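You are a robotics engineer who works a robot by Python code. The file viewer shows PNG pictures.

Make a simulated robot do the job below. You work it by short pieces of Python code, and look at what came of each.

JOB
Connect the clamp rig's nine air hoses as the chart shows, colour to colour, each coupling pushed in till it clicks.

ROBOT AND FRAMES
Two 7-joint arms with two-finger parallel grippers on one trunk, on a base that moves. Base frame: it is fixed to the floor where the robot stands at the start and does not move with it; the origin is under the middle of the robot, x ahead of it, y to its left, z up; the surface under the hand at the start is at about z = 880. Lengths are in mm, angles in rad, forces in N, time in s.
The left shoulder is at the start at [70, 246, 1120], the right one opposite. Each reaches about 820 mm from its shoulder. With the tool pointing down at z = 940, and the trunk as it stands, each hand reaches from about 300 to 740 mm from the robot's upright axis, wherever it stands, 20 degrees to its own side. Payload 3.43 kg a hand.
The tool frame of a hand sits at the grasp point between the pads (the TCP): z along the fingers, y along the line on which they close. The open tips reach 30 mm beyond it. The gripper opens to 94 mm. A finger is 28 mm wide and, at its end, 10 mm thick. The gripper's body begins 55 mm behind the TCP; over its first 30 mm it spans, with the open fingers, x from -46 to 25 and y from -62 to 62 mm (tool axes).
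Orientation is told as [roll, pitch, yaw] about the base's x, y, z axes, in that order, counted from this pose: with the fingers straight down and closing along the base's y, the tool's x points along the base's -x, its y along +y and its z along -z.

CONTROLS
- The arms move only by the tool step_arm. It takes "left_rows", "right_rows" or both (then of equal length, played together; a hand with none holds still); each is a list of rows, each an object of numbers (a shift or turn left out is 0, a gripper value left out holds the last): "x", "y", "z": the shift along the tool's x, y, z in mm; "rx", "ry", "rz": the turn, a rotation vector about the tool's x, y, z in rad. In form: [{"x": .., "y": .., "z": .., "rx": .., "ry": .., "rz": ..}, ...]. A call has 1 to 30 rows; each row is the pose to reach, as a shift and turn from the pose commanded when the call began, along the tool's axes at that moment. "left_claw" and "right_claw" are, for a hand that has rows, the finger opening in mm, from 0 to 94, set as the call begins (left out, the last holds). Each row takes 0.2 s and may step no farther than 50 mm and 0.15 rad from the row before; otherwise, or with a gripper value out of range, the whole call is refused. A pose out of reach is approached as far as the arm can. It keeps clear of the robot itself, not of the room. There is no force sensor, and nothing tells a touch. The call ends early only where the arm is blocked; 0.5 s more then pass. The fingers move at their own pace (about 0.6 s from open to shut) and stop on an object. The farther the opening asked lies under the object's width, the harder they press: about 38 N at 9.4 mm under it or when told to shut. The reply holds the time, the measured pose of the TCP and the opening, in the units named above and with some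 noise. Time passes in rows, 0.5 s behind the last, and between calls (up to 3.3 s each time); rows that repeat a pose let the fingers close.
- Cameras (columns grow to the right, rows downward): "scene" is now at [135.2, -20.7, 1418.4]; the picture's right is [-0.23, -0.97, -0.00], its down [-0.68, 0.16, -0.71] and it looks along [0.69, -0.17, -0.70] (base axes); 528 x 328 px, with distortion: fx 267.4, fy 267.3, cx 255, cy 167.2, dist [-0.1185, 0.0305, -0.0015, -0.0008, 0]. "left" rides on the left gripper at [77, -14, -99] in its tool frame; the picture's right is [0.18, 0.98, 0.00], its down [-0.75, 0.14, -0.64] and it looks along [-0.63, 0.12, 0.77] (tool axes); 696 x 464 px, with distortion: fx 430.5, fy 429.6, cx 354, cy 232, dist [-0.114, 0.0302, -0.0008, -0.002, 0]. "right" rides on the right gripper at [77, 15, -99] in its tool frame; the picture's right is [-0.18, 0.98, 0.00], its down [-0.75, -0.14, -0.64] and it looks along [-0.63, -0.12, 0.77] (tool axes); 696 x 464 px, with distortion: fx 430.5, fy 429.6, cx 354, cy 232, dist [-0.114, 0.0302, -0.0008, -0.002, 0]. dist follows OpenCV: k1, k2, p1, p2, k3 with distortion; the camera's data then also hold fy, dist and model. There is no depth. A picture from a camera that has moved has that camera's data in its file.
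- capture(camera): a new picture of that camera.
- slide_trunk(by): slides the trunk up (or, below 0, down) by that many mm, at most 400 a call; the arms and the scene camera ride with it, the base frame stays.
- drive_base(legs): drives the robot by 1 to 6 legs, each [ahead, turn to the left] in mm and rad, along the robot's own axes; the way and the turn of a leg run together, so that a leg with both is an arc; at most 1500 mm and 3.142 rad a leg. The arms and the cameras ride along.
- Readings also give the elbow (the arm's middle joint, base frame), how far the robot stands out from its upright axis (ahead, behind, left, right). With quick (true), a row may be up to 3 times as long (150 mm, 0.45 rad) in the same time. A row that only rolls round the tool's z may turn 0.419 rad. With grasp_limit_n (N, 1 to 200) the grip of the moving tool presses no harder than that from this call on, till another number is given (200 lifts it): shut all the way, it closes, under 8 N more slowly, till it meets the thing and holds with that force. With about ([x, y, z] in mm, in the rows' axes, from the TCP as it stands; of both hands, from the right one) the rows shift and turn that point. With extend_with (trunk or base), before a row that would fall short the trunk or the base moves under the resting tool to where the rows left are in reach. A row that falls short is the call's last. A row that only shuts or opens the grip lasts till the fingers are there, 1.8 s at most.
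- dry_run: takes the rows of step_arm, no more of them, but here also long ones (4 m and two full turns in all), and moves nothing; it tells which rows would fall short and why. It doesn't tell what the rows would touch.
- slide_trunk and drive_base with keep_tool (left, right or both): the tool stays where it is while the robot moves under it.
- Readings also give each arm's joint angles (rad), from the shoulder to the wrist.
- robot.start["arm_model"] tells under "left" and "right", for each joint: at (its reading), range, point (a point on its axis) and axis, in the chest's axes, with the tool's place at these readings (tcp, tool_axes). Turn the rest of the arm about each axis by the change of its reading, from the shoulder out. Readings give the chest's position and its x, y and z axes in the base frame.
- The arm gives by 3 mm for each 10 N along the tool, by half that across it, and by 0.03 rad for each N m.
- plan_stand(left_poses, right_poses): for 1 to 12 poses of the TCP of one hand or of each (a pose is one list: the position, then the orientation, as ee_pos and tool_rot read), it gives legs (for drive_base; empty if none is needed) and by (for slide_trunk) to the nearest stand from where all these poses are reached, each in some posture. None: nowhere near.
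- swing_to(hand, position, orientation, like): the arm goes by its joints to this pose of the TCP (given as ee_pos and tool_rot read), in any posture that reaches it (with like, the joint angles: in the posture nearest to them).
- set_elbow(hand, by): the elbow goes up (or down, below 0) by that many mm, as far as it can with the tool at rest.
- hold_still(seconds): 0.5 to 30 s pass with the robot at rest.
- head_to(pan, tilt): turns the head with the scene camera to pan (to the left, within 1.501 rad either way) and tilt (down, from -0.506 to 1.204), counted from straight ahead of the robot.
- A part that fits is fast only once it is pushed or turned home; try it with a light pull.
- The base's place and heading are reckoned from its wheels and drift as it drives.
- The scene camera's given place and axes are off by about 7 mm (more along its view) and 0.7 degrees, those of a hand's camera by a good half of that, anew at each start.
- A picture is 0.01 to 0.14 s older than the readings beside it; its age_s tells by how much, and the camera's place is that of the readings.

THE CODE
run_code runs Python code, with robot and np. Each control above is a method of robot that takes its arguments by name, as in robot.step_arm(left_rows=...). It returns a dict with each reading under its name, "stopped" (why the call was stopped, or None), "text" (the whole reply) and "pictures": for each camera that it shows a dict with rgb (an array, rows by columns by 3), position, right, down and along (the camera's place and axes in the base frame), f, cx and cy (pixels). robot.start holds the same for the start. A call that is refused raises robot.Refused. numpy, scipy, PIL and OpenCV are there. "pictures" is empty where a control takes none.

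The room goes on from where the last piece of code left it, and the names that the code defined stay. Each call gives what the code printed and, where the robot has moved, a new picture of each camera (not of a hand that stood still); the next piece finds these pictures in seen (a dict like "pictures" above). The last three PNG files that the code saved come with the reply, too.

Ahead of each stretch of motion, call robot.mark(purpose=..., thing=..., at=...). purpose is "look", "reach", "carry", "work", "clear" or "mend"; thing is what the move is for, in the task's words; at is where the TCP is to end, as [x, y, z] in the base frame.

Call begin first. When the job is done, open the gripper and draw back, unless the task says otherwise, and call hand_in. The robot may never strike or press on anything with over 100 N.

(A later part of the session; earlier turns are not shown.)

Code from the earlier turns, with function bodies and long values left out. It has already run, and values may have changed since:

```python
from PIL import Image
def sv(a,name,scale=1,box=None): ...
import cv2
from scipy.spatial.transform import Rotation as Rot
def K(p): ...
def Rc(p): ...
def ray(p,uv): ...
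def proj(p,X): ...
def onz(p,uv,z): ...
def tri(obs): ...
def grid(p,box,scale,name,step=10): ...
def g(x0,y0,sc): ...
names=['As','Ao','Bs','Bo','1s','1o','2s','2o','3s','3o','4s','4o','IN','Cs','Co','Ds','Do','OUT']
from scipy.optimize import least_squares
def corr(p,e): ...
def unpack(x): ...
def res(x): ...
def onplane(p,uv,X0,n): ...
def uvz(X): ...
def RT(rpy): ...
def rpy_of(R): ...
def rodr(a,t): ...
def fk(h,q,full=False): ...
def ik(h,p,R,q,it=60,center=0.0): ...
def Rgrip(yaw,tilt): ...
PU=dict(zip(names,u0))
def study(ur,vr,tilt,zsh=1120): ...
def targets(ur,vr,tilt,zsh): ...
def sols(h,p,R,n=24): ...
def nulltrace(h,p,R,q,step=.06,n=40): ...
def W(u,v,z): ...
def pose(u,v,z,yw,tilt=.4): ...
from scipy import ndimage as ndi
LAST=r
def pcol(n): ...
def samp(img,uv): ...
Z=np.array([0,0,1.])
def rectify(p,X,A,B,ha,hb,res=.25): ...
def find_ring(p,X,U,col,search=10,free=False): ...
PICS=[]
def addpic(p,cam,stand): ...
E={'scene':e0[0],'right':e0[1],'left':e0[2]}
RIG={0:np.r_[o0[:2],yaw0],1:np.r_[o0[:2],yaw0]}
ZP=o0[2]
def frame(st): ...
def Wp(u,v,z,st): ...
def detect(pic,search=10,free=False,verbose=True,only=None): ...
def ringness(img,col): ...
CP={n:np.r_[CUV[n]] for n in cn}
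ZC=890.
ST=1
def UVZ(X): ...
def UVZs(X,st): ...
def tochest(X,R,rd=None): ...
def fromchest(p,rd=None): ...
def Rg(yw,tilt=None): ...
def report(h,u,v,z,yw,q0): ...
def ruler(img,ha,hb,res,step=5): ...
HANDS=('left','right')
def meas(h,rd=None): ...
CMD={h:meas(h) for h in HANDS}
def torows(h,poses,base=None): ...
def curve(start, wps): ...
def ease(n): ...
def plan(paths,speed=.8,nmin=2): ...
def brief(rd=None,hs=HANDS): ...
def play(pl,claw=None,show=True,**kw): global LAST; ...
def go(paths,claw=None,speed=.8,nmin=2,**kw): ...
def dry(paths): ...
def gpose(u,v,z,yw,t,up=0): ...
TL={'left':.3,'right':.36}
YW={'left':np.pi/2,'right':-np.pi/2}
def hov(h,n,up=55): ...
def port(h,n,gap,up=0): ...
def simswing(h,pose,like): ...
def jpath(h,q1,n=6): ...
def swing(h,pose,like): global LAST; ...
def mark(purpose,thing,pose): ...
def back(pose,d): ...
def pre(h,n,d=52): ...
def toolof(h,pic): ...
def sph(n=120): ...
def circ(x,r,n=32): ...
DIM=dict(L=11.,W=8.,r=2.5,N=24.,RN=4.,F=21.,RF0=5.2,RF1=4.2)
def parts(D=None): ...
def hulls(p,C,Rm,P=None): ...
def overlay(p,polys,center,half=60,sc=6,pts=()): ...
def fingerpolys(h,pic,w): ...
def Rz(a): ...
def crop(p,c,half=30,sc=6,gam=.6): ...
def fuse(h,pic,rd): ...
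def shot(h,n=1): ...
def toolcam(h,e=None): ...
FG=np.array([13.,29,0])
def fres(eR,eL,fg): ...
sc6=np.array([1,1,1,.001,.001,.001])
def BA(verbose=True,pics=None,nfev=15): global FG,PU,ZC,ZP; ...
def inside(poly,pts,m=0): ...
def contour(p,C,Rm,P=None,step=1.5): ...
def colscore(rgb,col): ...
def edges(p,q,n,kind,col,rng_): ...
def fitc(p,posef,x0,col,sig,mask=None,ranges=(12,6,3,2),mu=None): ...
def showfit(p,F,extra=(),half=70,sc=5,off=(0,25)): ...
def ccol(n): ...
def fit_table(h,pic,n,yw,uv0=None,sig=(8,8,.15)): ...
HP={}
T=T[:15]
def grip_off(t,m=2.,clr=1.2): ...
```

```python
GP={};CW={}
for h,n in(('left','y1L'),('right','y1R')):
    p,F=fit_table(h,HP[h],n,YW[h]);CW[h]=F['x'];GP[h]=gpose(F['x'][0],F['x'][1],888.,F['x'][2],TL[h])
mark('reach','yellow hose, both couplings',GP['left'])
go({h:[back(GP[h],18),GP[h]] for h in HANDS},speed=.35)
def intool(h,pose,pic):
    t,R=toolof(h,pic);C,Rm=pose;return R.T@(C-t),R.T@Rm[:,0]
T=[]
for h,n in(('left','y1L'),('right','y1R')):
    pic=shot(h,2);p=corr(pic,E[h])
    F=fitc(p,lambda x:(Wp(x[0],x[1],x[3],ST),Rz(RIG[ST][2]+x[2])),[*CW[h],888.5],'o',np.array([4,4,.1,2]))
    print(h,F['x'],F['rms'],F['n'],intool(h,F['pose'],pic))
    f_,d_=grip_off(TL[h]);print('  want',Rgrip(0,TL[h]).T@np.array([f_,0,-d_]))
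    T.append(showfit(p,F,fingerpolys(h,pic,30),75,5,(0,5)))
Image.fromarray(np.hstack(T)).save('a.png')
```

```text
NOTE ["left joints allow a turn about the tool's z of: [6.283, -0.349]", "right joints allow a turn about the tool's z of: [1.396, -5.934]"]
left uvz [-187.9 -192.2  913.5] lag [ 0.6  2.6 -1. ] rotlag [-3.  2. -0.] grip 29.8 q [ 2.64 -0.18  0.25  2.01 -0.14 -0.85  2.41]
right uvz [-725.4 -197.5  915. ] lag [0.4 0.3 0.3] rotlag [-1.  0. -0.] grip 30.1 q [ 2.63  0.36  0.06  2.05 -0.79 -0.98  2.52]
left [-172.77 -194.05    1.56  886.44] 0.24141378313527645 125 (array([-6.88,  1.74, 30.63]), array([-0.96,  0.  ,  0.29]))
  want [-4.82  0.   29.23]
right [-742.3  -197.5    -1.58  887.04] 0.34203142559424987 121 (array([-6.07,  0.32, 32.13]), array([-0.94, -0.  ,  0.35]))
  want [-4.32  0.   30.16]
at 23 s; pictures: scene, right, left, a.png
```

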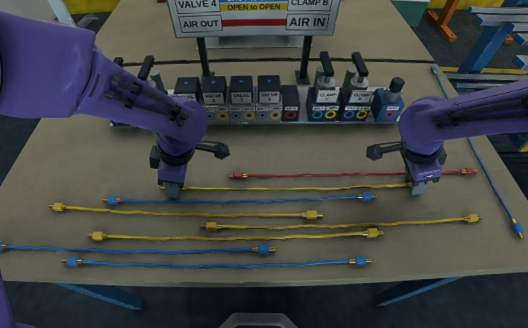

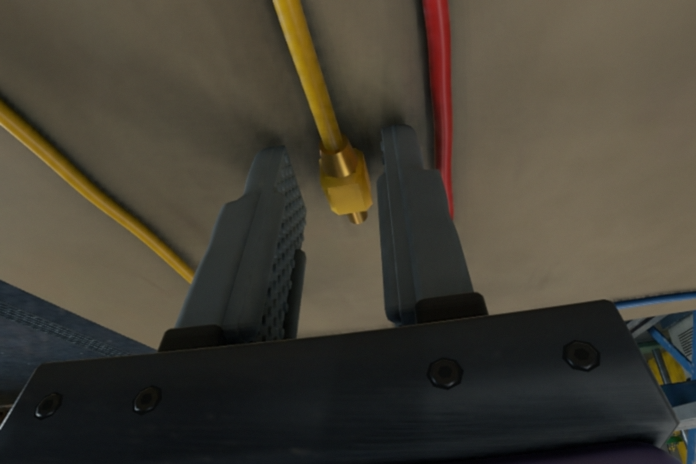

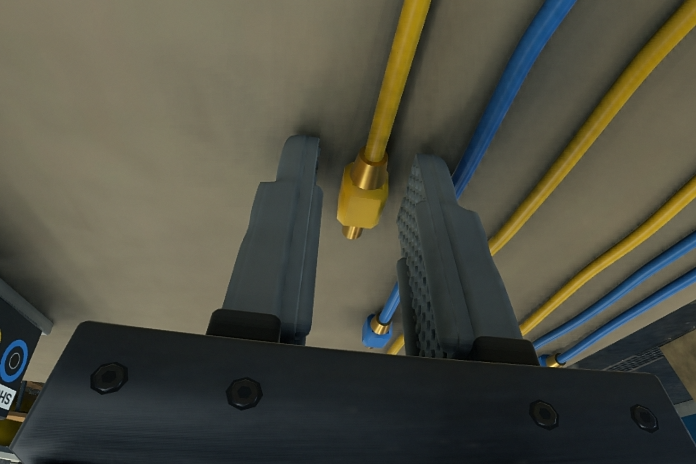

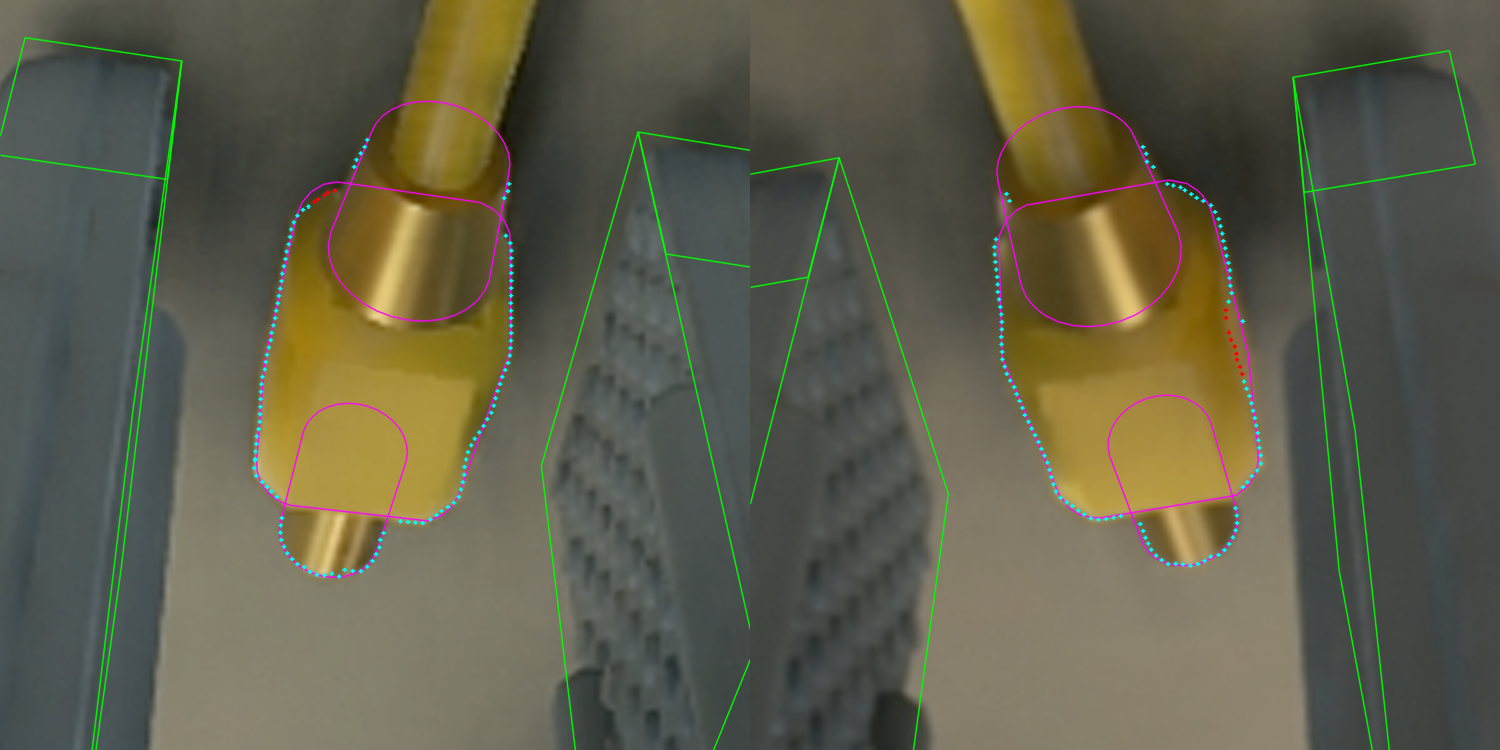

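```python
adj={'left':np.array([1.5,-1.5,-.7]),'right':np.array([-1.5,0,-1.8])}
def duvz(d): o,U,V=frame(ST);return U*d[0]+V*d[1]+Z*d[2]
play({h:[(CMD[h][0]+duvz(adj[h]),CMD[h][1])] for h in HANDS})
play({h:[CMD[h]] for h in HANDS},claw={'left':0,'right':0})
def fit_hand(h,pic,col,x0=None,sig=(3,.7,3,.08,.03,.05),ranges=(10,5,3,2),mu=None):
    p=toolcam(h);p['rgb']=pic['rgb'];t=TL[h]
    R0_=Rgrip(0,t).T  # world(nipple along x) -> tool
    if x0 is None:
        f_,d_=grip_off(t);x0=np.r_[R0_@np.array([f_,0,-d_]),0,0,0]
    posef=lambda x:(x[:3],R0_@Rot.from_euler('yzx',x[3:6]).as_matrix())
    return p,fitc(p,posef,x0,col,np.array(sig),ranges=ranges,mu=mu)
T=[];IH={}
for h in HANDS:
    pic=shot(h,2);p,F=fit_hand(h,pic,'o');IH[h]=F;print(h,F['x'],F['n'],F['rms'])
    T.append(showfit(p,F,(),75,5,(0,5)))
Image.fromarray(np.hstack(T)).save('a.png')
```

```text
NOTE ["left joints allow a turn about the tool's z of: [6.283, -0.349]", "right joints allow a turn about the tool's z of: [1.396, -5.934]"]
left uvz [-187.1 -194.   913.6] lag [-0.1  2.3 -0.2] rotlag [-1.  2. -2.] grip 29.8 q [ 2.64 -0.18  0.25  2.02 -0.15 -0.85  2.4 ]
right uvz [-727.2 -198.4  913.5] lag [ 0.  -0.5  0.6] rotlag [-1.  0. -0.] grip 30.1 q [ 2.63  0.36  0.06  2.05 -0.8  -0.98  2.52]
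NOTE ["left joints allow a turn about the tool's z of: [6.283, -0.349]", "right joints allow a turn about the tool's z of: [1.396, -5.934]"]
left uvz [-187.4 -194.6  913.4] lag [-0.4  1.8 -0.4] rotlag [-1.  2. -2.] grip 13.9 q [ 2.64 -0.18  0.25  2.02 -0.15 -0.84  2.4 ]
right uvz [-727.5 -198.2  913.2] lag [-0.3 -0.4  0.3] rotlag [-1.  0. -0.] grip 13.9 q [ 2.63  0.36  0.06  2.05 -0.8  -0.98  2.52]
left [-8.54  1.04 33.67 -0.02 -0.    0.08] 83 0.3863638690285258
right [-10.94  -2.69  39.63  -0.2   -0.    -0.08] 73 0.4263359811057333
at 24 s; pictures: scene, right, left, a.png
```

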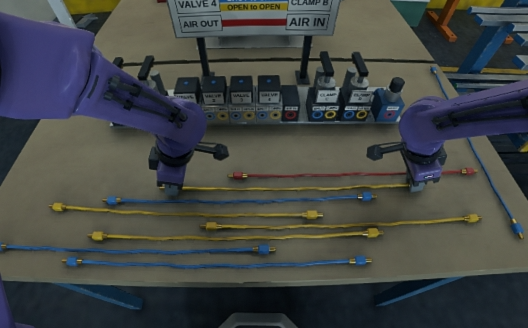

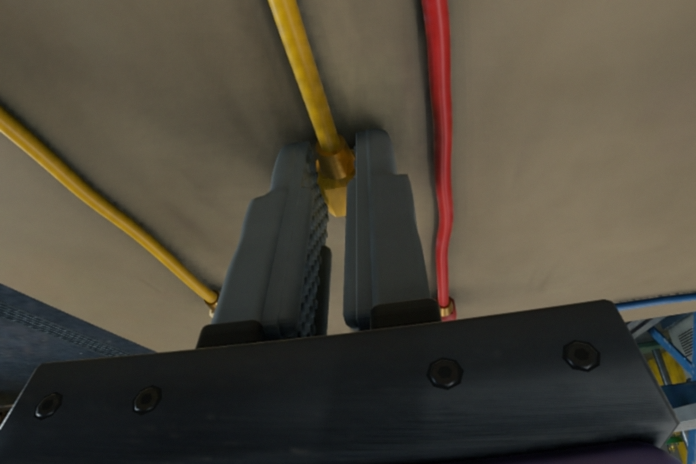

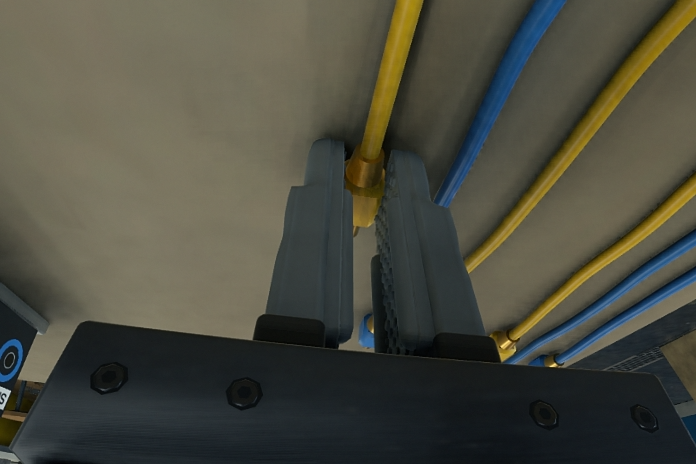

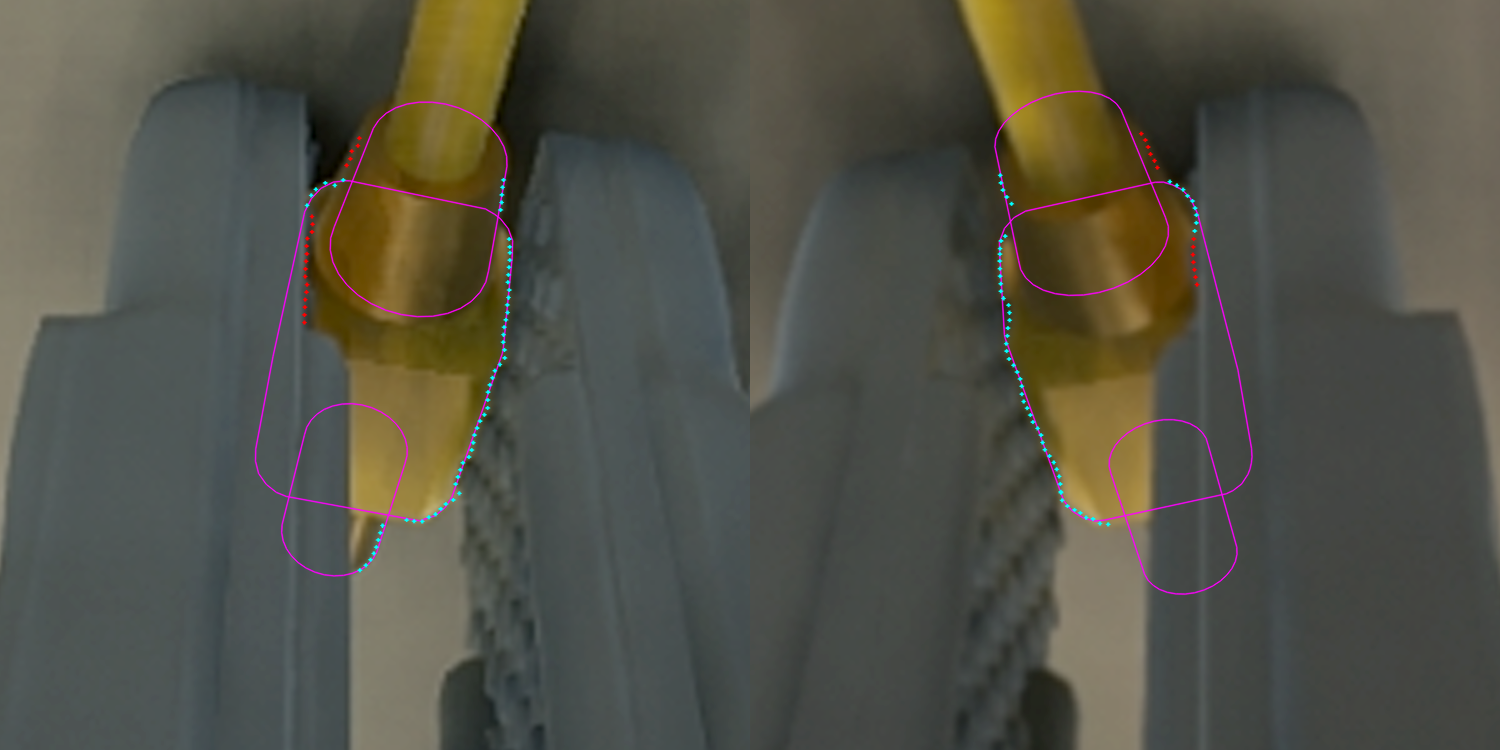

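```python
def fitc(p,posef,x0,col,sig,mask=None,ranges=(12,6,3,2),mu=None):
    x=np.array(x0,float);mu=x.copy() if mu is None else np.array(mu,float)
    for rg in ranges:
        C,Rm=posef(x);q,n,M,kind=contour(p,C,Rm)
        if mask is not None:
            k=~mask(M,kind);q,n,M,kind=q[k],n[k],M[k],kind[k]
        e,ok=edges(p,q,n,kind,col,rg)
        def fun(y):
            C,Rm=posef(y);return np.r_[((proj(p,C+M[ok]@Rm.T)-e[ok])*n[ok]).sum(1)/1.,(y-mu)/sig]
        k0=ok.sum()
        def rho(z):
            o=np.empty((3,len(z)));o[0]=z;o[1]=1;o[2]=0;t=1+z[:k0];o[0,:k0]=np.log(t);o[1,:k0]=1/t;o[2,:k0]=-1/t**2;return o
        f=least_squares(fun,x,loss=rho if rg<7 else 'soft_l1');x=f.x
    rs=f.fun[:ok.sum()]
    return dict(x=x,e=e[ok],rs=rs,kind=kind[ok],n=int(ok.sum()),N=len(q),rms=np.median(abs(rs)),pose=posef(x),M=M[ok],nrm=n[ok])
SG={'left':1,'right':-1}
def hmask(h): return lambda M,kind:((kind!=2)&(M[:,1]*SG[h]<2.0))|((kind==0)&(M[:,0]<-7)&(M[:,2]<-3))
def fit_held(h,pic,col,x0,sig,ranges=(6,3,2),mu=None):
    # x = forward, left, up of the body centre from the TCP (levelled axes), pitch, yaw
    p=toolcam(h);p['rgb']=pic['rgb'];R0_=Rgrip(0,TL[h]).T
    posef=lambda x:(R0_@x[:3],R0_@Rot.from_euler('yz',x[3:5]).as_matrix())
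    return p,fitc(p,posef,x0,col,np.array(sig),mask=hmask(h),ranges=ranges,mu=mu)
T=[];HELD={};GPIC={}
for h in HANDS:
    pic=shot(h,3);GPIC[h]=pic;t,R=toolof(h,pic);print(h,'tcp z',t[2],'fk z',fromchest(fk(h,np.array(LAST[h+'_joint angles']))[0])[2])
    p,F=fit_held(h,pic,'o',[grip_off(TL[h])[0]+1,0,887.1-t[2],0,0],(3,.5,.05,.002,.01));IH[h]=F;HELD[h]=F['x'].copy();print(h,F['x'],F['n'],F['rms'],'nominal',grip_off(TL[h]))
    T.append(showfit(p,F,(),55,7,(0,0)))
Image.fromarray(np.hstack(T)).save('a.png')
def cpose(h,u,v,z,yw=0.):
    # TCP pose that puts the held coupling's centre at u,v,z, level, nipple at yaw yw
    x=HELD[h];a=RIG[ST][2]+yw;Rl=Rz(a)@Rot.from_euler('yz',x[3:5]).as_matrix().T
    return Wp(u,v,z,ST)-Rl@x[:3],Rl@Rgrip(0,TL[h])
NIP=DIM['N']
def carry(C0,PT,tipgap=10.,lift=135.):
    uL,uR=C0['left'][0],C0['right'][0];pL,pR=PU[PT['left']],PU[PT['right']];out={h:[] for h in HANDS}
    for z,vf,df,yf,sf in[(ZC+55,.03,.035,0,.08),(ZC+lift,.5,.2,.25,.55),(ZC+lift-10,1,.6,.6,.9),(ZP+22,None,.97,.95,1)]:
        c=(uL+uR)/2*(1-sf)+(pL+pR)/2*sf;sep=(uL-uR)*(1-df)+(pL-pR)*df
        for h in HANDS:
            v=-NIP-tipgap-28 if vf is None else C0[h][1]*(1-vf)-105*vf
            out[h].append(cpose(h,c+SG[h]*sep/2,v,z,C0[h][2]*(1-yf)))
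    for h in HANDS: out[h].append(cpose(h,PU[PT[h]],-NIP-tipgap,ZP))
    return out
PT={'left':'Ao','right':'2o'}
pl=plan(carry(CW,PT,12),speed=.75);print(len(pl['left']),robot.dry_run(**{h+'_rows':torows(h,pl[h]) for h in pl})['text'])
def seps(pl):
    C={h:np.array([p+R@Rgrip(0,TL[h]).T@HELD[h][:3] for p,R in pl[h]]) for h in pl};return np.linalg.norm(C['left']-C['right'],axis=1).round()
print(seps(pl))
```

```text
left tcp z 913.4862831035354 fk z 912.8792121941374
left [ 13.95   0.04 -26.38  -0.     0.  ] 55 0.3788386321142958 nominal (np.float64(13.240317047598673), np.float64(26.497377567026938))
right tcp z 912.9146808625458 fk z 912.5496654612563
right [ 14.85  -0.13 -25.81  -0.    -0.  ] 49 0.27587986653405283 nominal (np.float64(14.670782529743786), np.float64(26.70874397618931))
21 every row is in reach
[567. 563. 555. 550. 547. 543. 534. 515. 492. 466. 439. 413. 387. 363. 337. 312. 288. 269. 258. 254. 253.]
at 24 s; pictures: scene, a.png
```

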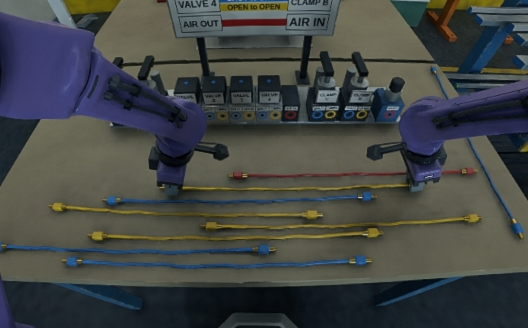

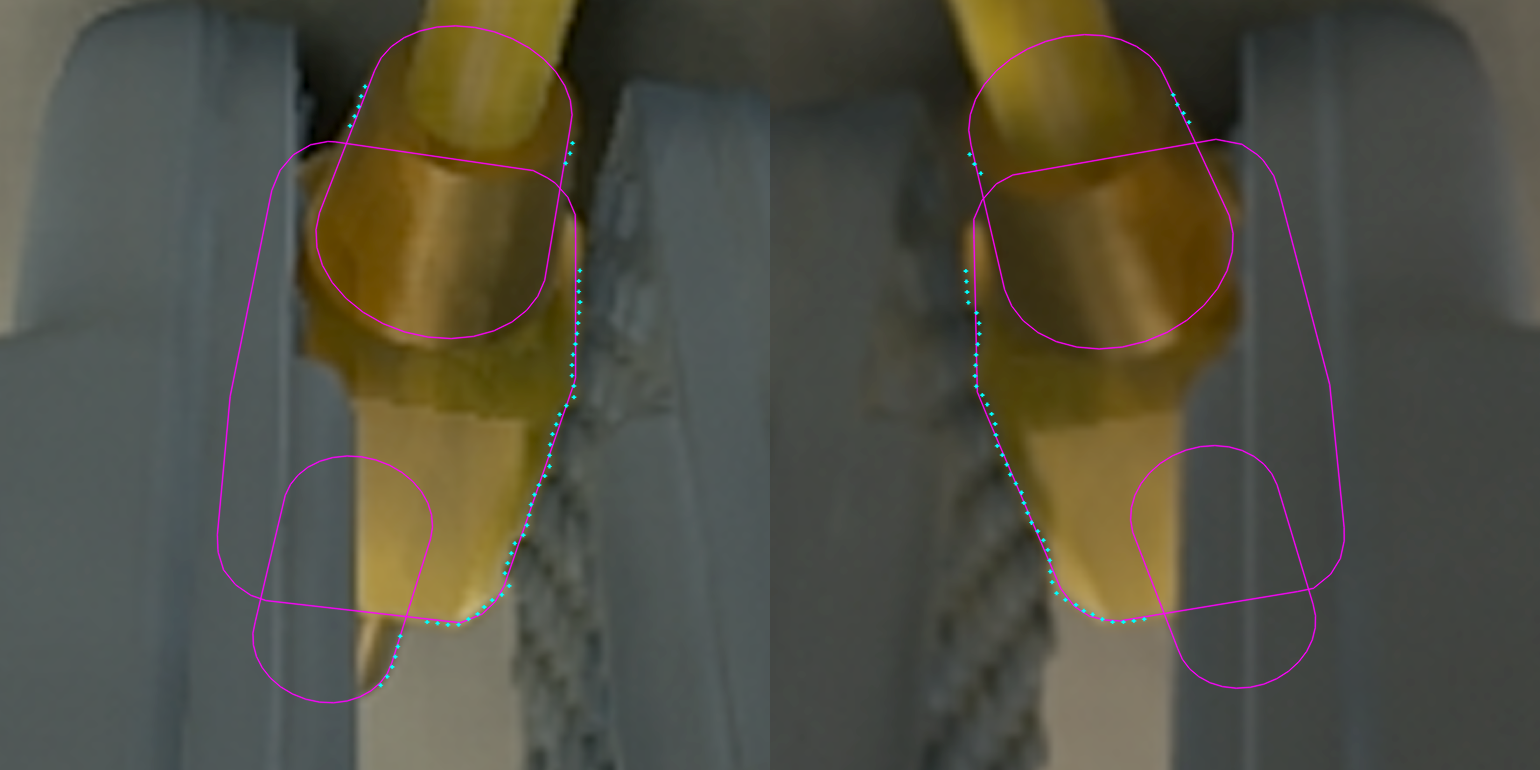

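```python
mark('carry','yellow hose to clamp A OPEN and valve 2 OPEN',pl['left'][-1])
play(pl)
def look_ports(col,hs=HANDS,show=True):
    T=[];out={}
    for h in hs:
        pic=shot(h,3);q=addpic(pic,h,ST);detect(q,5,verbose=False);out[h]=q
        print(h,{n:(tuple(d['c'].round(1).tolist()),round(float(d['cov']),2),round(float(d['rms']),2)) for n,d in q['rings'].items()})
        p,F=fit_held(h,pic,col,HELD[h],(1.5,.4,1.,.05,.015));IH[h]=F;print('  held',F['x'][:3],F['x'][3:].round(3),'was',HELD[h][:3],F['n'],round(F['rms'],2))
        T.append(showfit(p,F,(),55,7,(0,10)))
    if show:Image.fromarray(np.hstack(T)).save('a.png')
    return out
Q=look_ports('o')
```

```text
NOTE ["left joints allow a turn about the tool's z of: [4.014, -3.491]", "right joints allow a turn about the tool's z of: [1.396, -4.712]"]
left uvz [-32.7 -49.5 945.2] lag [ 1.4  0.3 -0.8] rotlag [-6. -1.  1.] grip 13.9 q [ 2.46  0.73  0.33  1.69 -0.84 -0.91  0.74]
right uvz [-285.4  -50.   947.3] lag [1.1 0.7 1.9] rotlag [-1. -1. -1.] grip 13.9 q [ 2.05 -0.2   0.89  1.14 -0.79 -1.17  1.46]
left {'Ao': ((0.8, -0.8), 0.39, 0.18), 'Bs': ((2.0, -0.4), 1.0, 0.04), 'Bo': ((2.1, -0.4), 1.0, 0.04)}
  held [ 14.18   0.12 -26.68] [-0.01  0.01] was [ 13.95   0.04 -26.38] 50 0.34
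right {'1s': ((1.1, -0.2), 1.0, 0.05), '1o': ((1.3, -0.3), 1.0, 0.06), '2s': ((1.1, -0.2), 0.87, 0.07), '3o': ((1.2, -0.2), 0.92, 0.09), '4s': ((1.2, -0.2), 1.0, 0.05), '4o': ((1.3, -0.3), 1.0, 0.07), 'IN': ((1.1, -0.3), 0.67, 0.07)}
  held [ 14.56  -0.12 -25.96] [-0.03  0.  ] was [ 14.85  -0.13 -25.81] 48 0.27
at 28 s; pictures: scene, right, left, a.png
```

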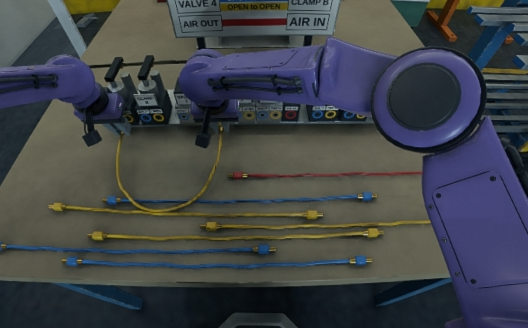

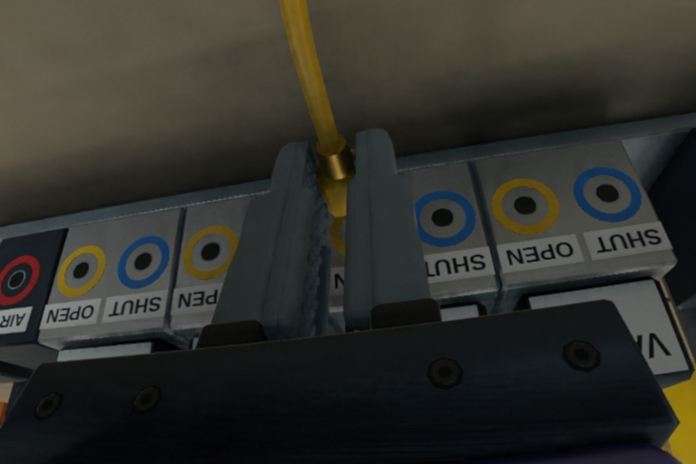

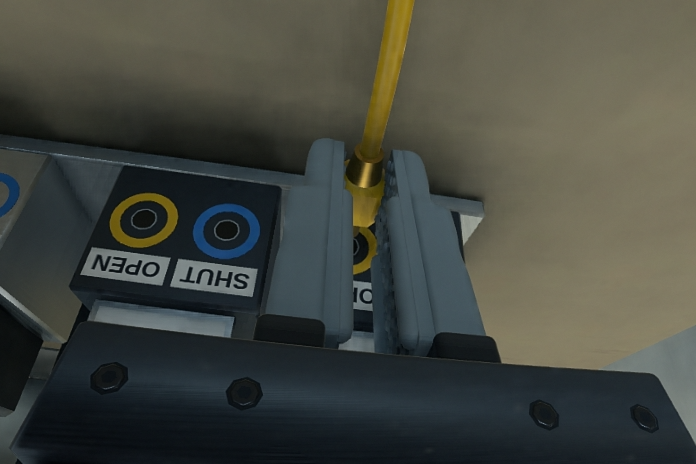

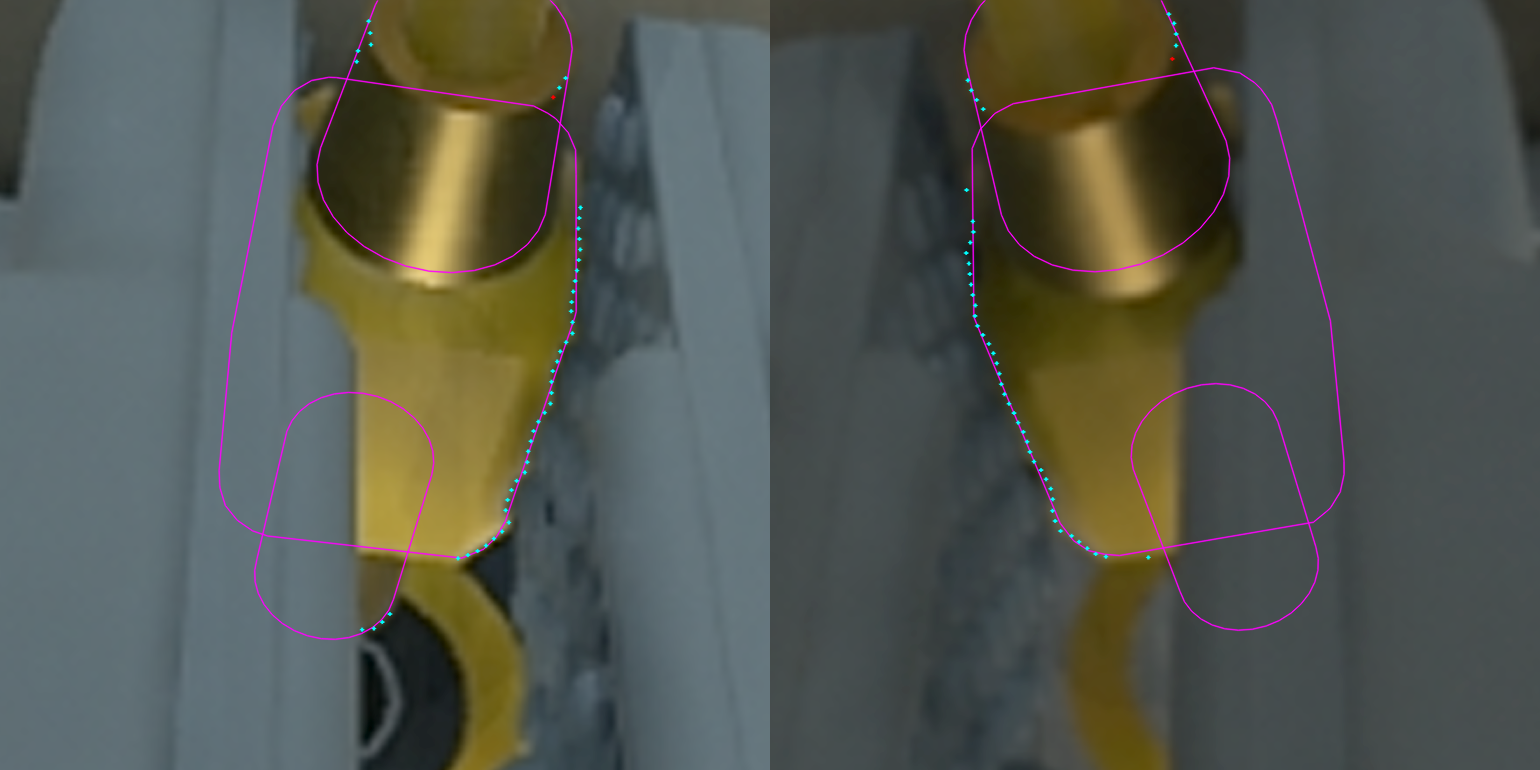

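```python
BA(2)
def truetool(h,q):
    # tool pose implied by the fitted camera pose of picture q
    pc=corr(q['p'],E[h]+q['dn']*sc6);tc=toolcam(h);R=Rc(pc)@Rc(tc).T
    return pc['position']-R@tc['position'],R
def cstate(h,tool,x=None):
    x=HELD[h] if x is None else x;t,R=tool;Rl=R@Rgrip(0,TL[h]).T;C=t+Rl@x[:3];a=(Rl@Rot.from_euler('yz',x[3:5]).as_matrix())[:,0]
    o,U,V=frame(ST);return UVZ(C+a*NIP),np.array([a@U,a@V,a[2]]),UVZ(C)
for h in HANDS:
    tip,a,C=cstate(h,truetool(h,Q[h]));print(h,'tip-port',tip-[PU[PT[h]],0,ZP],'axis',(a*1000).round(),'| by reading',cstate(h,meas(h))[0]-[PU[PT[h]],0,ZP])
o,U,V=frame(ST);T=[]
for h,n in(('left','Bs'),('left','Bo'),('right','1o'),('right','2s')):
    p=corr(Q[h]['p'],E[h]+Q[h]['dn']*sc6);T.append(ruler(255*(rectify(p,Wp(PU[n],0,ZP,ST),-U,-Z,16,16,.08)/255)**.6,16,16,.08))
Image.fromarray(np.hstack(T)).save('a.png')
```

```text
cost 33.3 427
[[  2.68   0.75   4.68  -7.32 -15.8   -1.9 ]
 [  5.14  -1.67   2.7    0.74  -6.12   3.36]
 [ -1.49  -3.89   2.45   5.49  -6.12  13.5 ]]
sd [[1.51 1.82 1.06 2.4  2.01 1.47]
 [0.22 0.65 0.66 1.89 1.38 0.97]
 [0.23 0.66 0.67 1.97 1.41 1.09]]
du [-34.07 -49.89 -33.94 -66.99 -34.08 -33.79 -34.29 -33.75 -34.12 -33.83 -34.2  -38.95 -69.92 -34.02 -49.93 -33.9  -77.21]
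rig 0 [823.64  84.01 -92.1 ] [1.15 0.85 1.63]
rig 1 [828.    88.04 -91.69] [0.66 0.66 1.27]
ZP,ZC [919.15 888.57] [0.86 0.93] FG [13.69 29.07  0.94]
0 scene dn [ 0.21 -0.06  0.78 -0.14  0.08 -0.97] rms 0.45
1 right dn [-0.05 -0.01  0.1   0.07 -0.4  -0.22] rms 0.29
2 left dn [ 0.1   0.06 -0.14  0.04 -0.05 -0.1 ] rms 0.25
3 scene dn [-0.01  0.02 -0.49 -0.31  0.35 -0.11] rms 0.27
4 scene dn [ 0.01 -0.15 -0.31 -0.7  -0.41  1.71] rms 0.32
5 scene dn [-0.1   0.21  0.15  0.74 -0.68 -0.58] rms 0.35
6 right dn [-0.01  0.05 -0.07 -0.19  0.11  0.23] rms 0.23
7 left dn [ 0.34 -0.05  0.32  0.06  0.37  0.15] rms 0.24
8 left dn [ 0.03  0.28  0.29 -0.28  0.38  0.1 ] rms 0.32
9 right dn [ 0.04 -0.    0.    0.    0.05  0.01] rms 0.04
10 left dn [-0.58  0.01 -0.24 -0.01 -0.72  0.03] rms 0.44
11 right dn [-0.21  0.01  0.14 -0.03 -0.22 -0.15] rms 0.18
left tip-port [ -1.44 -12.37   0.36] axis [   1. 1000.    2.] | by reading [ -0.01 -12.03  -0.3 ]
right tip-port [ -0.05 -11.98   1.42] axis [  -1. 1000.    1.] | by reading [  0.2  -11.69   2.37]
at 28 s; pictures: a.png
```

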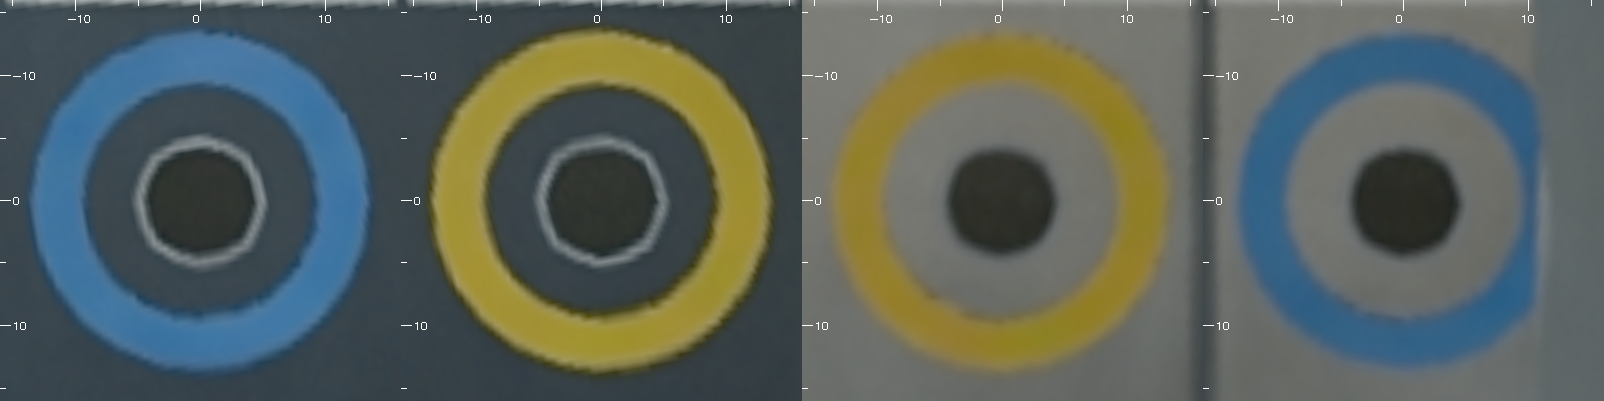

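```python
RO,RI=13.5,9.4
PUX=dict(zip(names,-np.r_[0,np.cumsum([34,50,34,67]+[34]*7+[39,70,34,50,34,77])].astype(float)))
print(np.array([PU[n]-PUX[n] for n in names]))
PU=dict(PUX)
def locate(h,n=3,search=4,verbose=False):
    pic=shot(h,n);q=dict(p=pic,cam=h,stand=ST,rings={},pts={});detect(q,search,verbose=False)
    R_={k:d for k,d in q['rings'].items() if d['cov']>.3 and d['rms']<.25 and k not in DONE}
    q['rings']=R_
    X=np.array([Wp(PU[k],0,ZP,ST) for k in R_]).reshape(-1,3);uv=np.array([d['uv'] for d in R_.values()]).reshape(-1,2);w=np.array([.25 if d['cov']>.8 else .6 if d['cov']>.55 else 1.5 for d in R_.values()])
    if len(R_):
        f=least_squares(lambda dn:np.r_[((proj(corr(pic,E[h]+dn*sc6),X)-uv)/w[:,None]).ravel(),dn/[1,1,.8,1.5,1.5,1.5]],np.zeros(6),loss='soft_l1',f_scale=1.5);q['dn']=f.x;rs=f.fun[:-6]
    else: q['dn']=np.zeros(6);rs=np.zeros(1)
    q['info']=f"rings {list(R_)} dn {q['dn'].round(1)} res {np.abs(rs).max():.1f}"
    return q
DONE=set();BIAS={h:np.zeros(3) for h in HANDS}
def state(hs=HANDS,verbose=True):
    out={}
    for h in hs:
        q=locate(h);tip,a,C=cstate(h,truetool(h,q));e=tip-[PU[PT[h]],0,ZP]-BIAS[h];out[h]=dict(q=q,e=e,a=a)
        if verbose:print(h,PT[h],'tip-port',e,'axis',(a*1000).round()[[0,2]],'by reading',(cstate(h,meas(h))[0]-[PU[PT[h]],0,ZP]).round(1),q['info'])
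    return out
S=state()
def shift(d): return {h:(CMD[h][0]+duvz(d[h]),CMD[h][1]) for h in d}
def steps(seq):
    hs=list(seq[0]);return {h:[(CMD[h][0]+duvz(d[h]),CMD[h][1]) for d in seq] for h in hs}
mark('work','yellow hose couplings into clamp A OPEN and valve 2 OPEN',cpose('left',PU['Ao'],-11,ZP))
play(steps([{h:np.array([-S[h]['e'][0],(-3-S[h]['e'][1])*k,-S[h]['e'][2]]) for h in HANDS} for k in(.55,1)]))
S=state()
```

```text
[ 0.01 -0.05  0.06  0.12  0.13  0.05  0.27 -0.03  0.22  0.1   0.27  0.08  0.12  0.21  0.19  0.26  0.36  0.15]
left Ao tip-port [ -1.46 -12.78   0.64] axis [1. 2.] by reading [ -0.1 -12.   -0.3] rings ['Ao', 'Bs', 'Bo'] dn [-0.6  0.  -0.7 -0.  -0.3  0.2] res 1.8
right 2o tip-port [ -0.25 -12.03   1.45] axis [-1.  1.] by reading [  0.2 -11.7   2.4] rings ['1s', '1o', '2s', '3o', '4s', '4o', 'IN'] dn [-0.5  0.   0.1  0.   0.3 -0.2] res 0.9
NOTE ["left joints allow a turn about the tool's z of: [4.014, -3.491]", "right joints allow a turn about the tool's z of: [1.396, -4.538]"]
left uvz [-34.1 -39.9 943.4] lag [-0.3  0.4 -2. ] rotlag [-6. -1.  1.] grip 13.9 q [ 2.42  0.71  0.35  1.64 -0.81 -0.92  0.71]
right uvz [-287.2  -42.   945.3] lag [0.4 0.  1.3] rotlag [-1. -1. -1.] grip 13.9 q [ 2.02 -0.21  0.89  1.09 -0.78 -1.18  1.43]
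left Ao tip-port [-0.01 -1.84 -1.13] axis [1. 2.] by reading [-0.3 -2.2 -2.1] rings ['Ao', 'Bs', 'Bo'] dn [ 0.3  0.6 -0.3 -0.2 -0.  -0.1] res 0.6
right 2o tip-port [-0.14 -2.63 -0.55] axis [-1.  1.] by reading [-0.4 -3.3  0.4] rings ['1s', '1o', '2s', '3o', '4s', '4o', 'IN'] dn [0.1 0.1 0.8 0.1 0.4 0.4] res 0.7
at 29 s; pictures: scene, right, left
```

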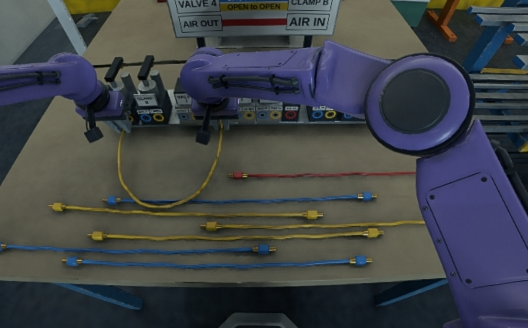

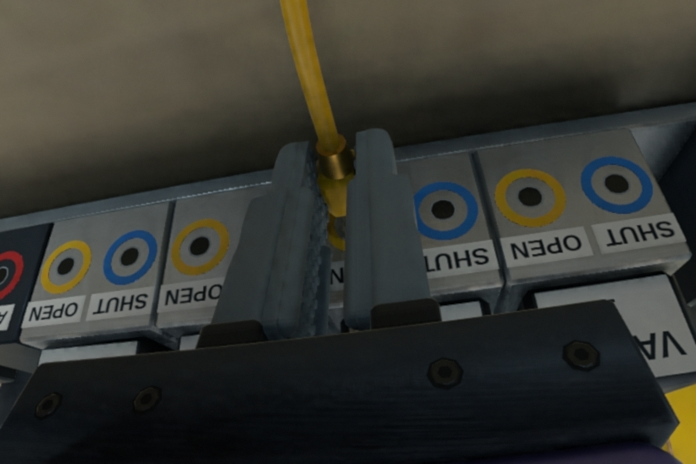

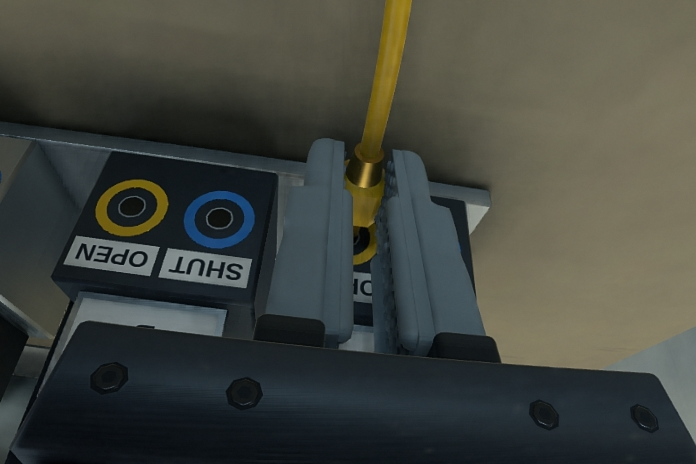

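```python
cz={'left':np.array([0,0,.7]),'right':np.array([.1,0,.5])}
play(steps([{h:cz[h]+[0,k,0] for h in HANDS} for k in(1,3.5,6.5)]))
S=state()
```

```text
NOTE ["left joints allow a turn about the tool's z of: [4.014, -3.491]", "right joints allow a turn about the tool's z of: [1.571, -4.538]"]
left uvz [-34.7 -34.1 943.9] lag [-0.9 -0.3 -2.2] rotlag [-0.  5.  1.] grip 13.9 q [ 2.4   0.7   0.37  1.61 -0.79 -0.93  0.7 ]
right uvz [-287.5  -35.9  944.1] lag [-0.1 -0.4 -0.4] rotlag [ 0.  1. -3.] grip 13.9 q [ 2.01 -0.22  0.89  1.05 -0.77 -1.2   1.42]
left Ao tip-port [-0.13  3.29 -1.02] axis [ 1. -5.] by reading [-0.7  3.5 -1.8] rings ['Bs', 'Bo'] dn [ 0.6  0.6 -0.4 -0.2  0.  -0.2] res 0.4
right 2o tip-port [ 0.01  2.66 -0.63] axis [-2. -1.] by reading [-0.7  2.7 -0.9] rings ['1s', '1o', '2s', '3o', '4s', '4o'] dn [ 0.5  0.2 -0.1 -0.1  0.7 -0.6] res 0.7
at 31 s; pictures: scene, right, left
```

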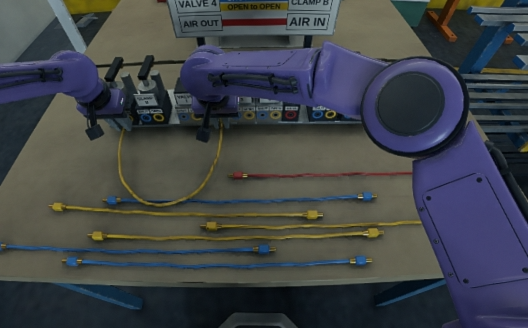

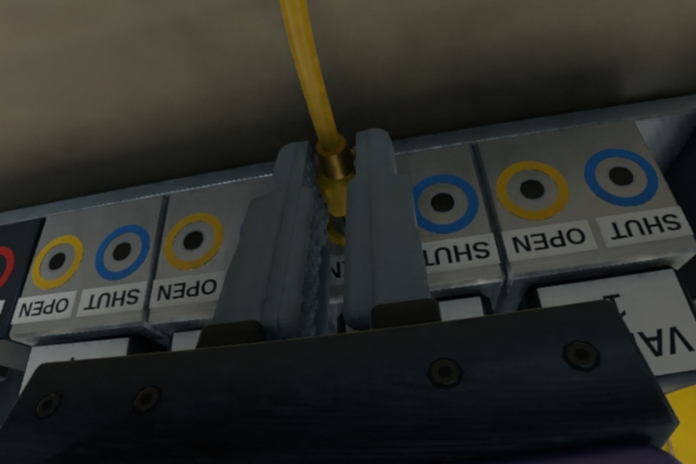

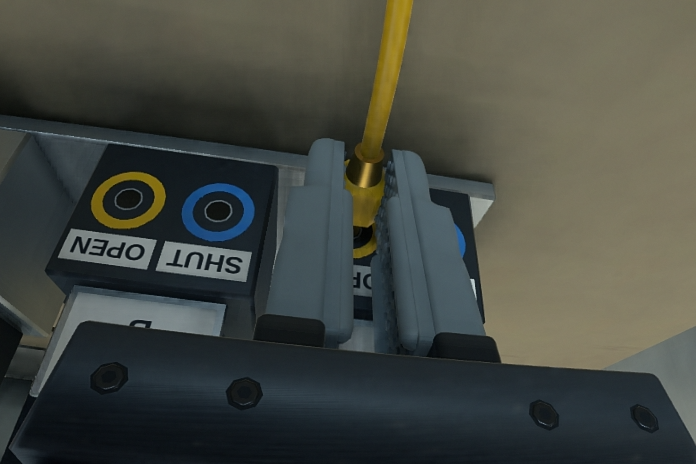

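```python
def slip(S,col,show=True,name='a.png'):
    T=[]
    for h in S:
        p,F=fit_held(h,S[h]['q']['p'],col,HELD[h],(1.5,.4,.3,.03,.015));print(h,'in-hand change',(F['x']-HELD[h])[:3],(F['x']-HELD[h])[3:].round(3),F['n'],round(F['rms'],2));S[h]['slip']=F['x']-HELD[h]
        p0,F0=p,dict(F);R0_=Rgrip(0,TL[h]).T;x=HELD[h];F0['pose']=(R0_@x[:3],R0_@Rot.from_euler('yz',x[3:5]).as_matrix())
        T.append(showfit(p,F0,(),50,6,(0,5)))
    if show:Image.fromarray(np.hstack(T)).save(name)
slip(S,'o',False)
if all(abs(S[h]['slip'][0])<1 for h in HANDS):
    play(steps([{h:np.array([0,k,0]) for h in HANDS} for k in(2.5,5,7)]))
    S=state()
slip(S,'o')
```

```text
left in-hand change [ 0.34  0.05 -0.03] [-0.01 -0.  ] 51 0.44
right in-hand change [0.04 0.03 0.  ] [-0.02  0.01] 50 0.3
NOTE ["left joints allow a turn about the tool's z of: [3.84, -3.491]", "right joints allow a turn about the tool's z of: [1.571, -4.538]"]
left uvz [-33.9 -29.4 943.4] lag [-0.  -2.6 -2.7] rotlag [6. 7. 4.] grip 13.9 q [ 2.38  0.68  0.38  1.57 -0.78 -0.94  0.69]
right uvz [-286.4  -30.6  943.3] lag [ 1.  -2.1 -1.2] rotlag [-1.  3. -4.] grip 13.9 q [ 1.99 -0.23  0.89  1.   -0.76 -1.21  1.39]
left Ao tip-port [-0.14  7.8  -1.12] axis [ 3. -8.] by reading [ 0.4  8.1 -2.4] rings ['Bs', 'Bo'] dn [-0.1  0.6 -0.8 -0.1 -0.3 -0. ] res 0.5
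right 2o tip-port [ 0.03  7.72 -0.69] axis [-3. -3.] by reading [ 0.3  8.  -1.8] rings ['1s', '1o', '2s', '3o', '4s', '4o'] dn [-0.3  0.8 -0.6 -0.3  0.5 -1.5] res 0.9
left in-hand change [ 0.25 -0.02  0.  ] [ 0.   -0.01] 51 0.39
right in-hand change [ 0.11  0.02 -0.02] [-0.01  0.01] 46 0.25
at 32 s; pictures: scene, right, left, a.png
```

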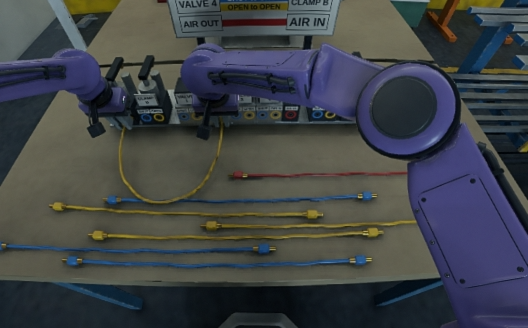

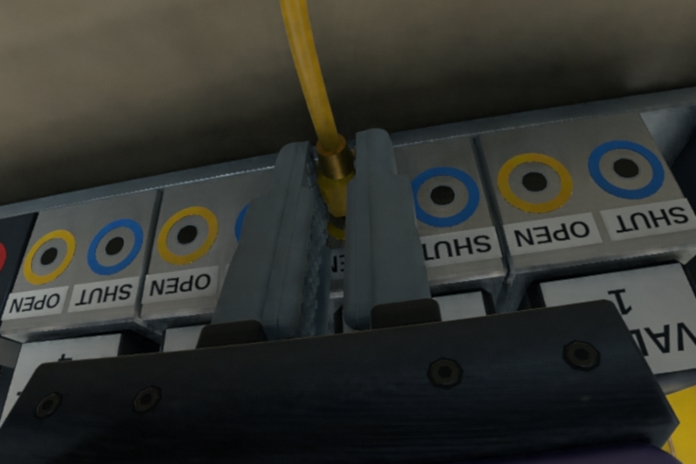

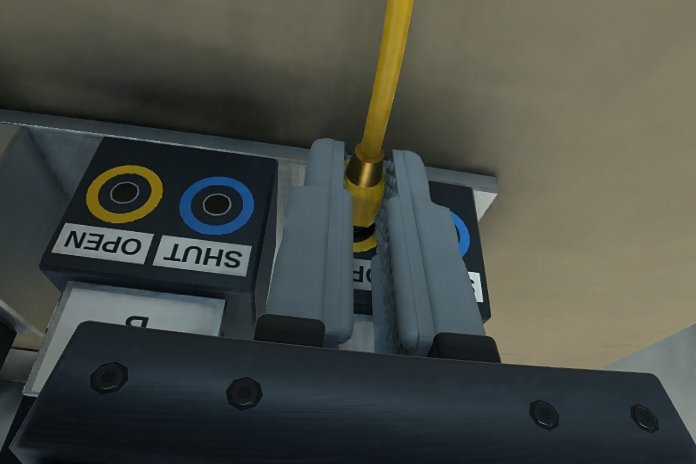

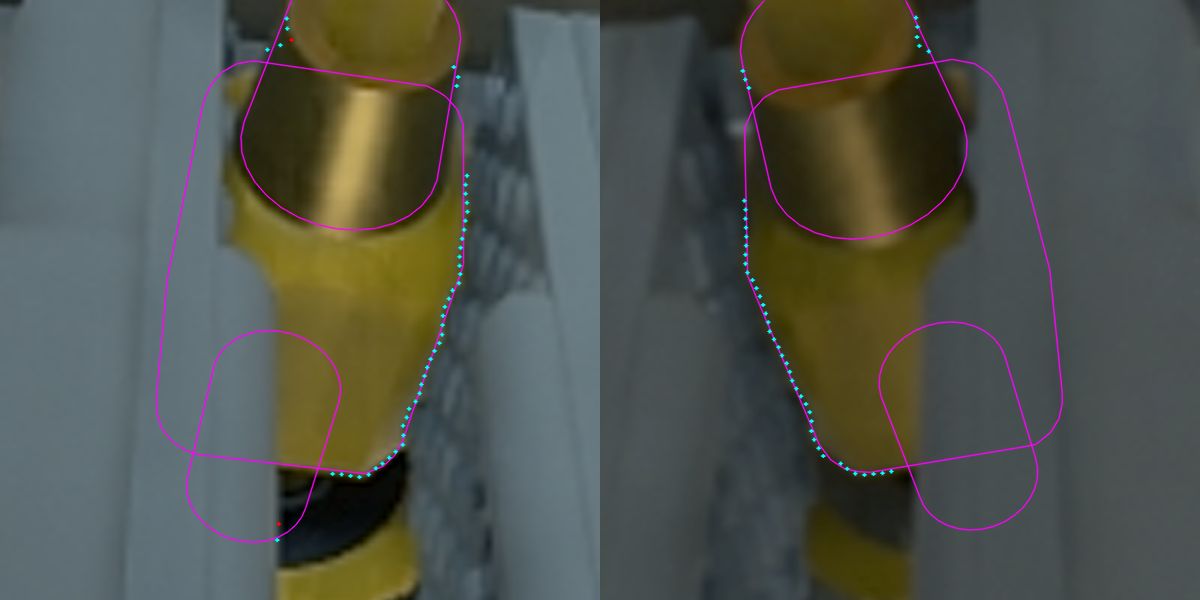

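```python
play(steps([{h:np.array([0,k,.2*k/5]) for h in HANDS} for k in(2.5,5)]))
S=state();slip(S,'o')
```

```text
NOTE ["left joints allow a turn about the tool's z of: [3.84, -3.491]", "right joints allow a turn about the tool's z of: [1.571, -4.538]"]
left uvz [-34.2 -28.2 945.3] lag [-0.3 -6.4 -1. ] rotlag [ 5. 14.  2.] grip 13.9 q [ 2.36  0.67  0.39  1.55 -0.76 -0.96  0.68]
right uvz [-287.9  -29.9  943.8] lag [-0.4 -6.4 -0.9] rotlag [-1. 11. -1.] grip 13.9 q [ 1.97 -0.24  0.89  0.98 -0.75 -1.23  1.37]
left Ao tip-port [-0.01  9.33 -0.95] axis [  2. -15.] by reading [ 0.   9.2 -0.8] rings ['Bs', 'Bo'] dn [ 0.5 -0.1  0.2  0.   0.2  0.1] res 0.1
right 2o tip-port [-0.01  9.04 -0.64] axis [  0. -11.] by reading [-1.1  8.5 -1.6] rings ['1s', '1o', '2s', '3o', '4s', '4o'] dn [ 0.8  1.  -0.  -0.3  0.5 -0.4] res 0.9
left in-hand change [ 0.05 -0.06  0.06] [-0.   -0.01] 51 0.38
right in-hand change [-0.18  0.08 -0.01] [-0.02  0.01] 50 0.34
at 32 s; pictures: scene, a.png
```

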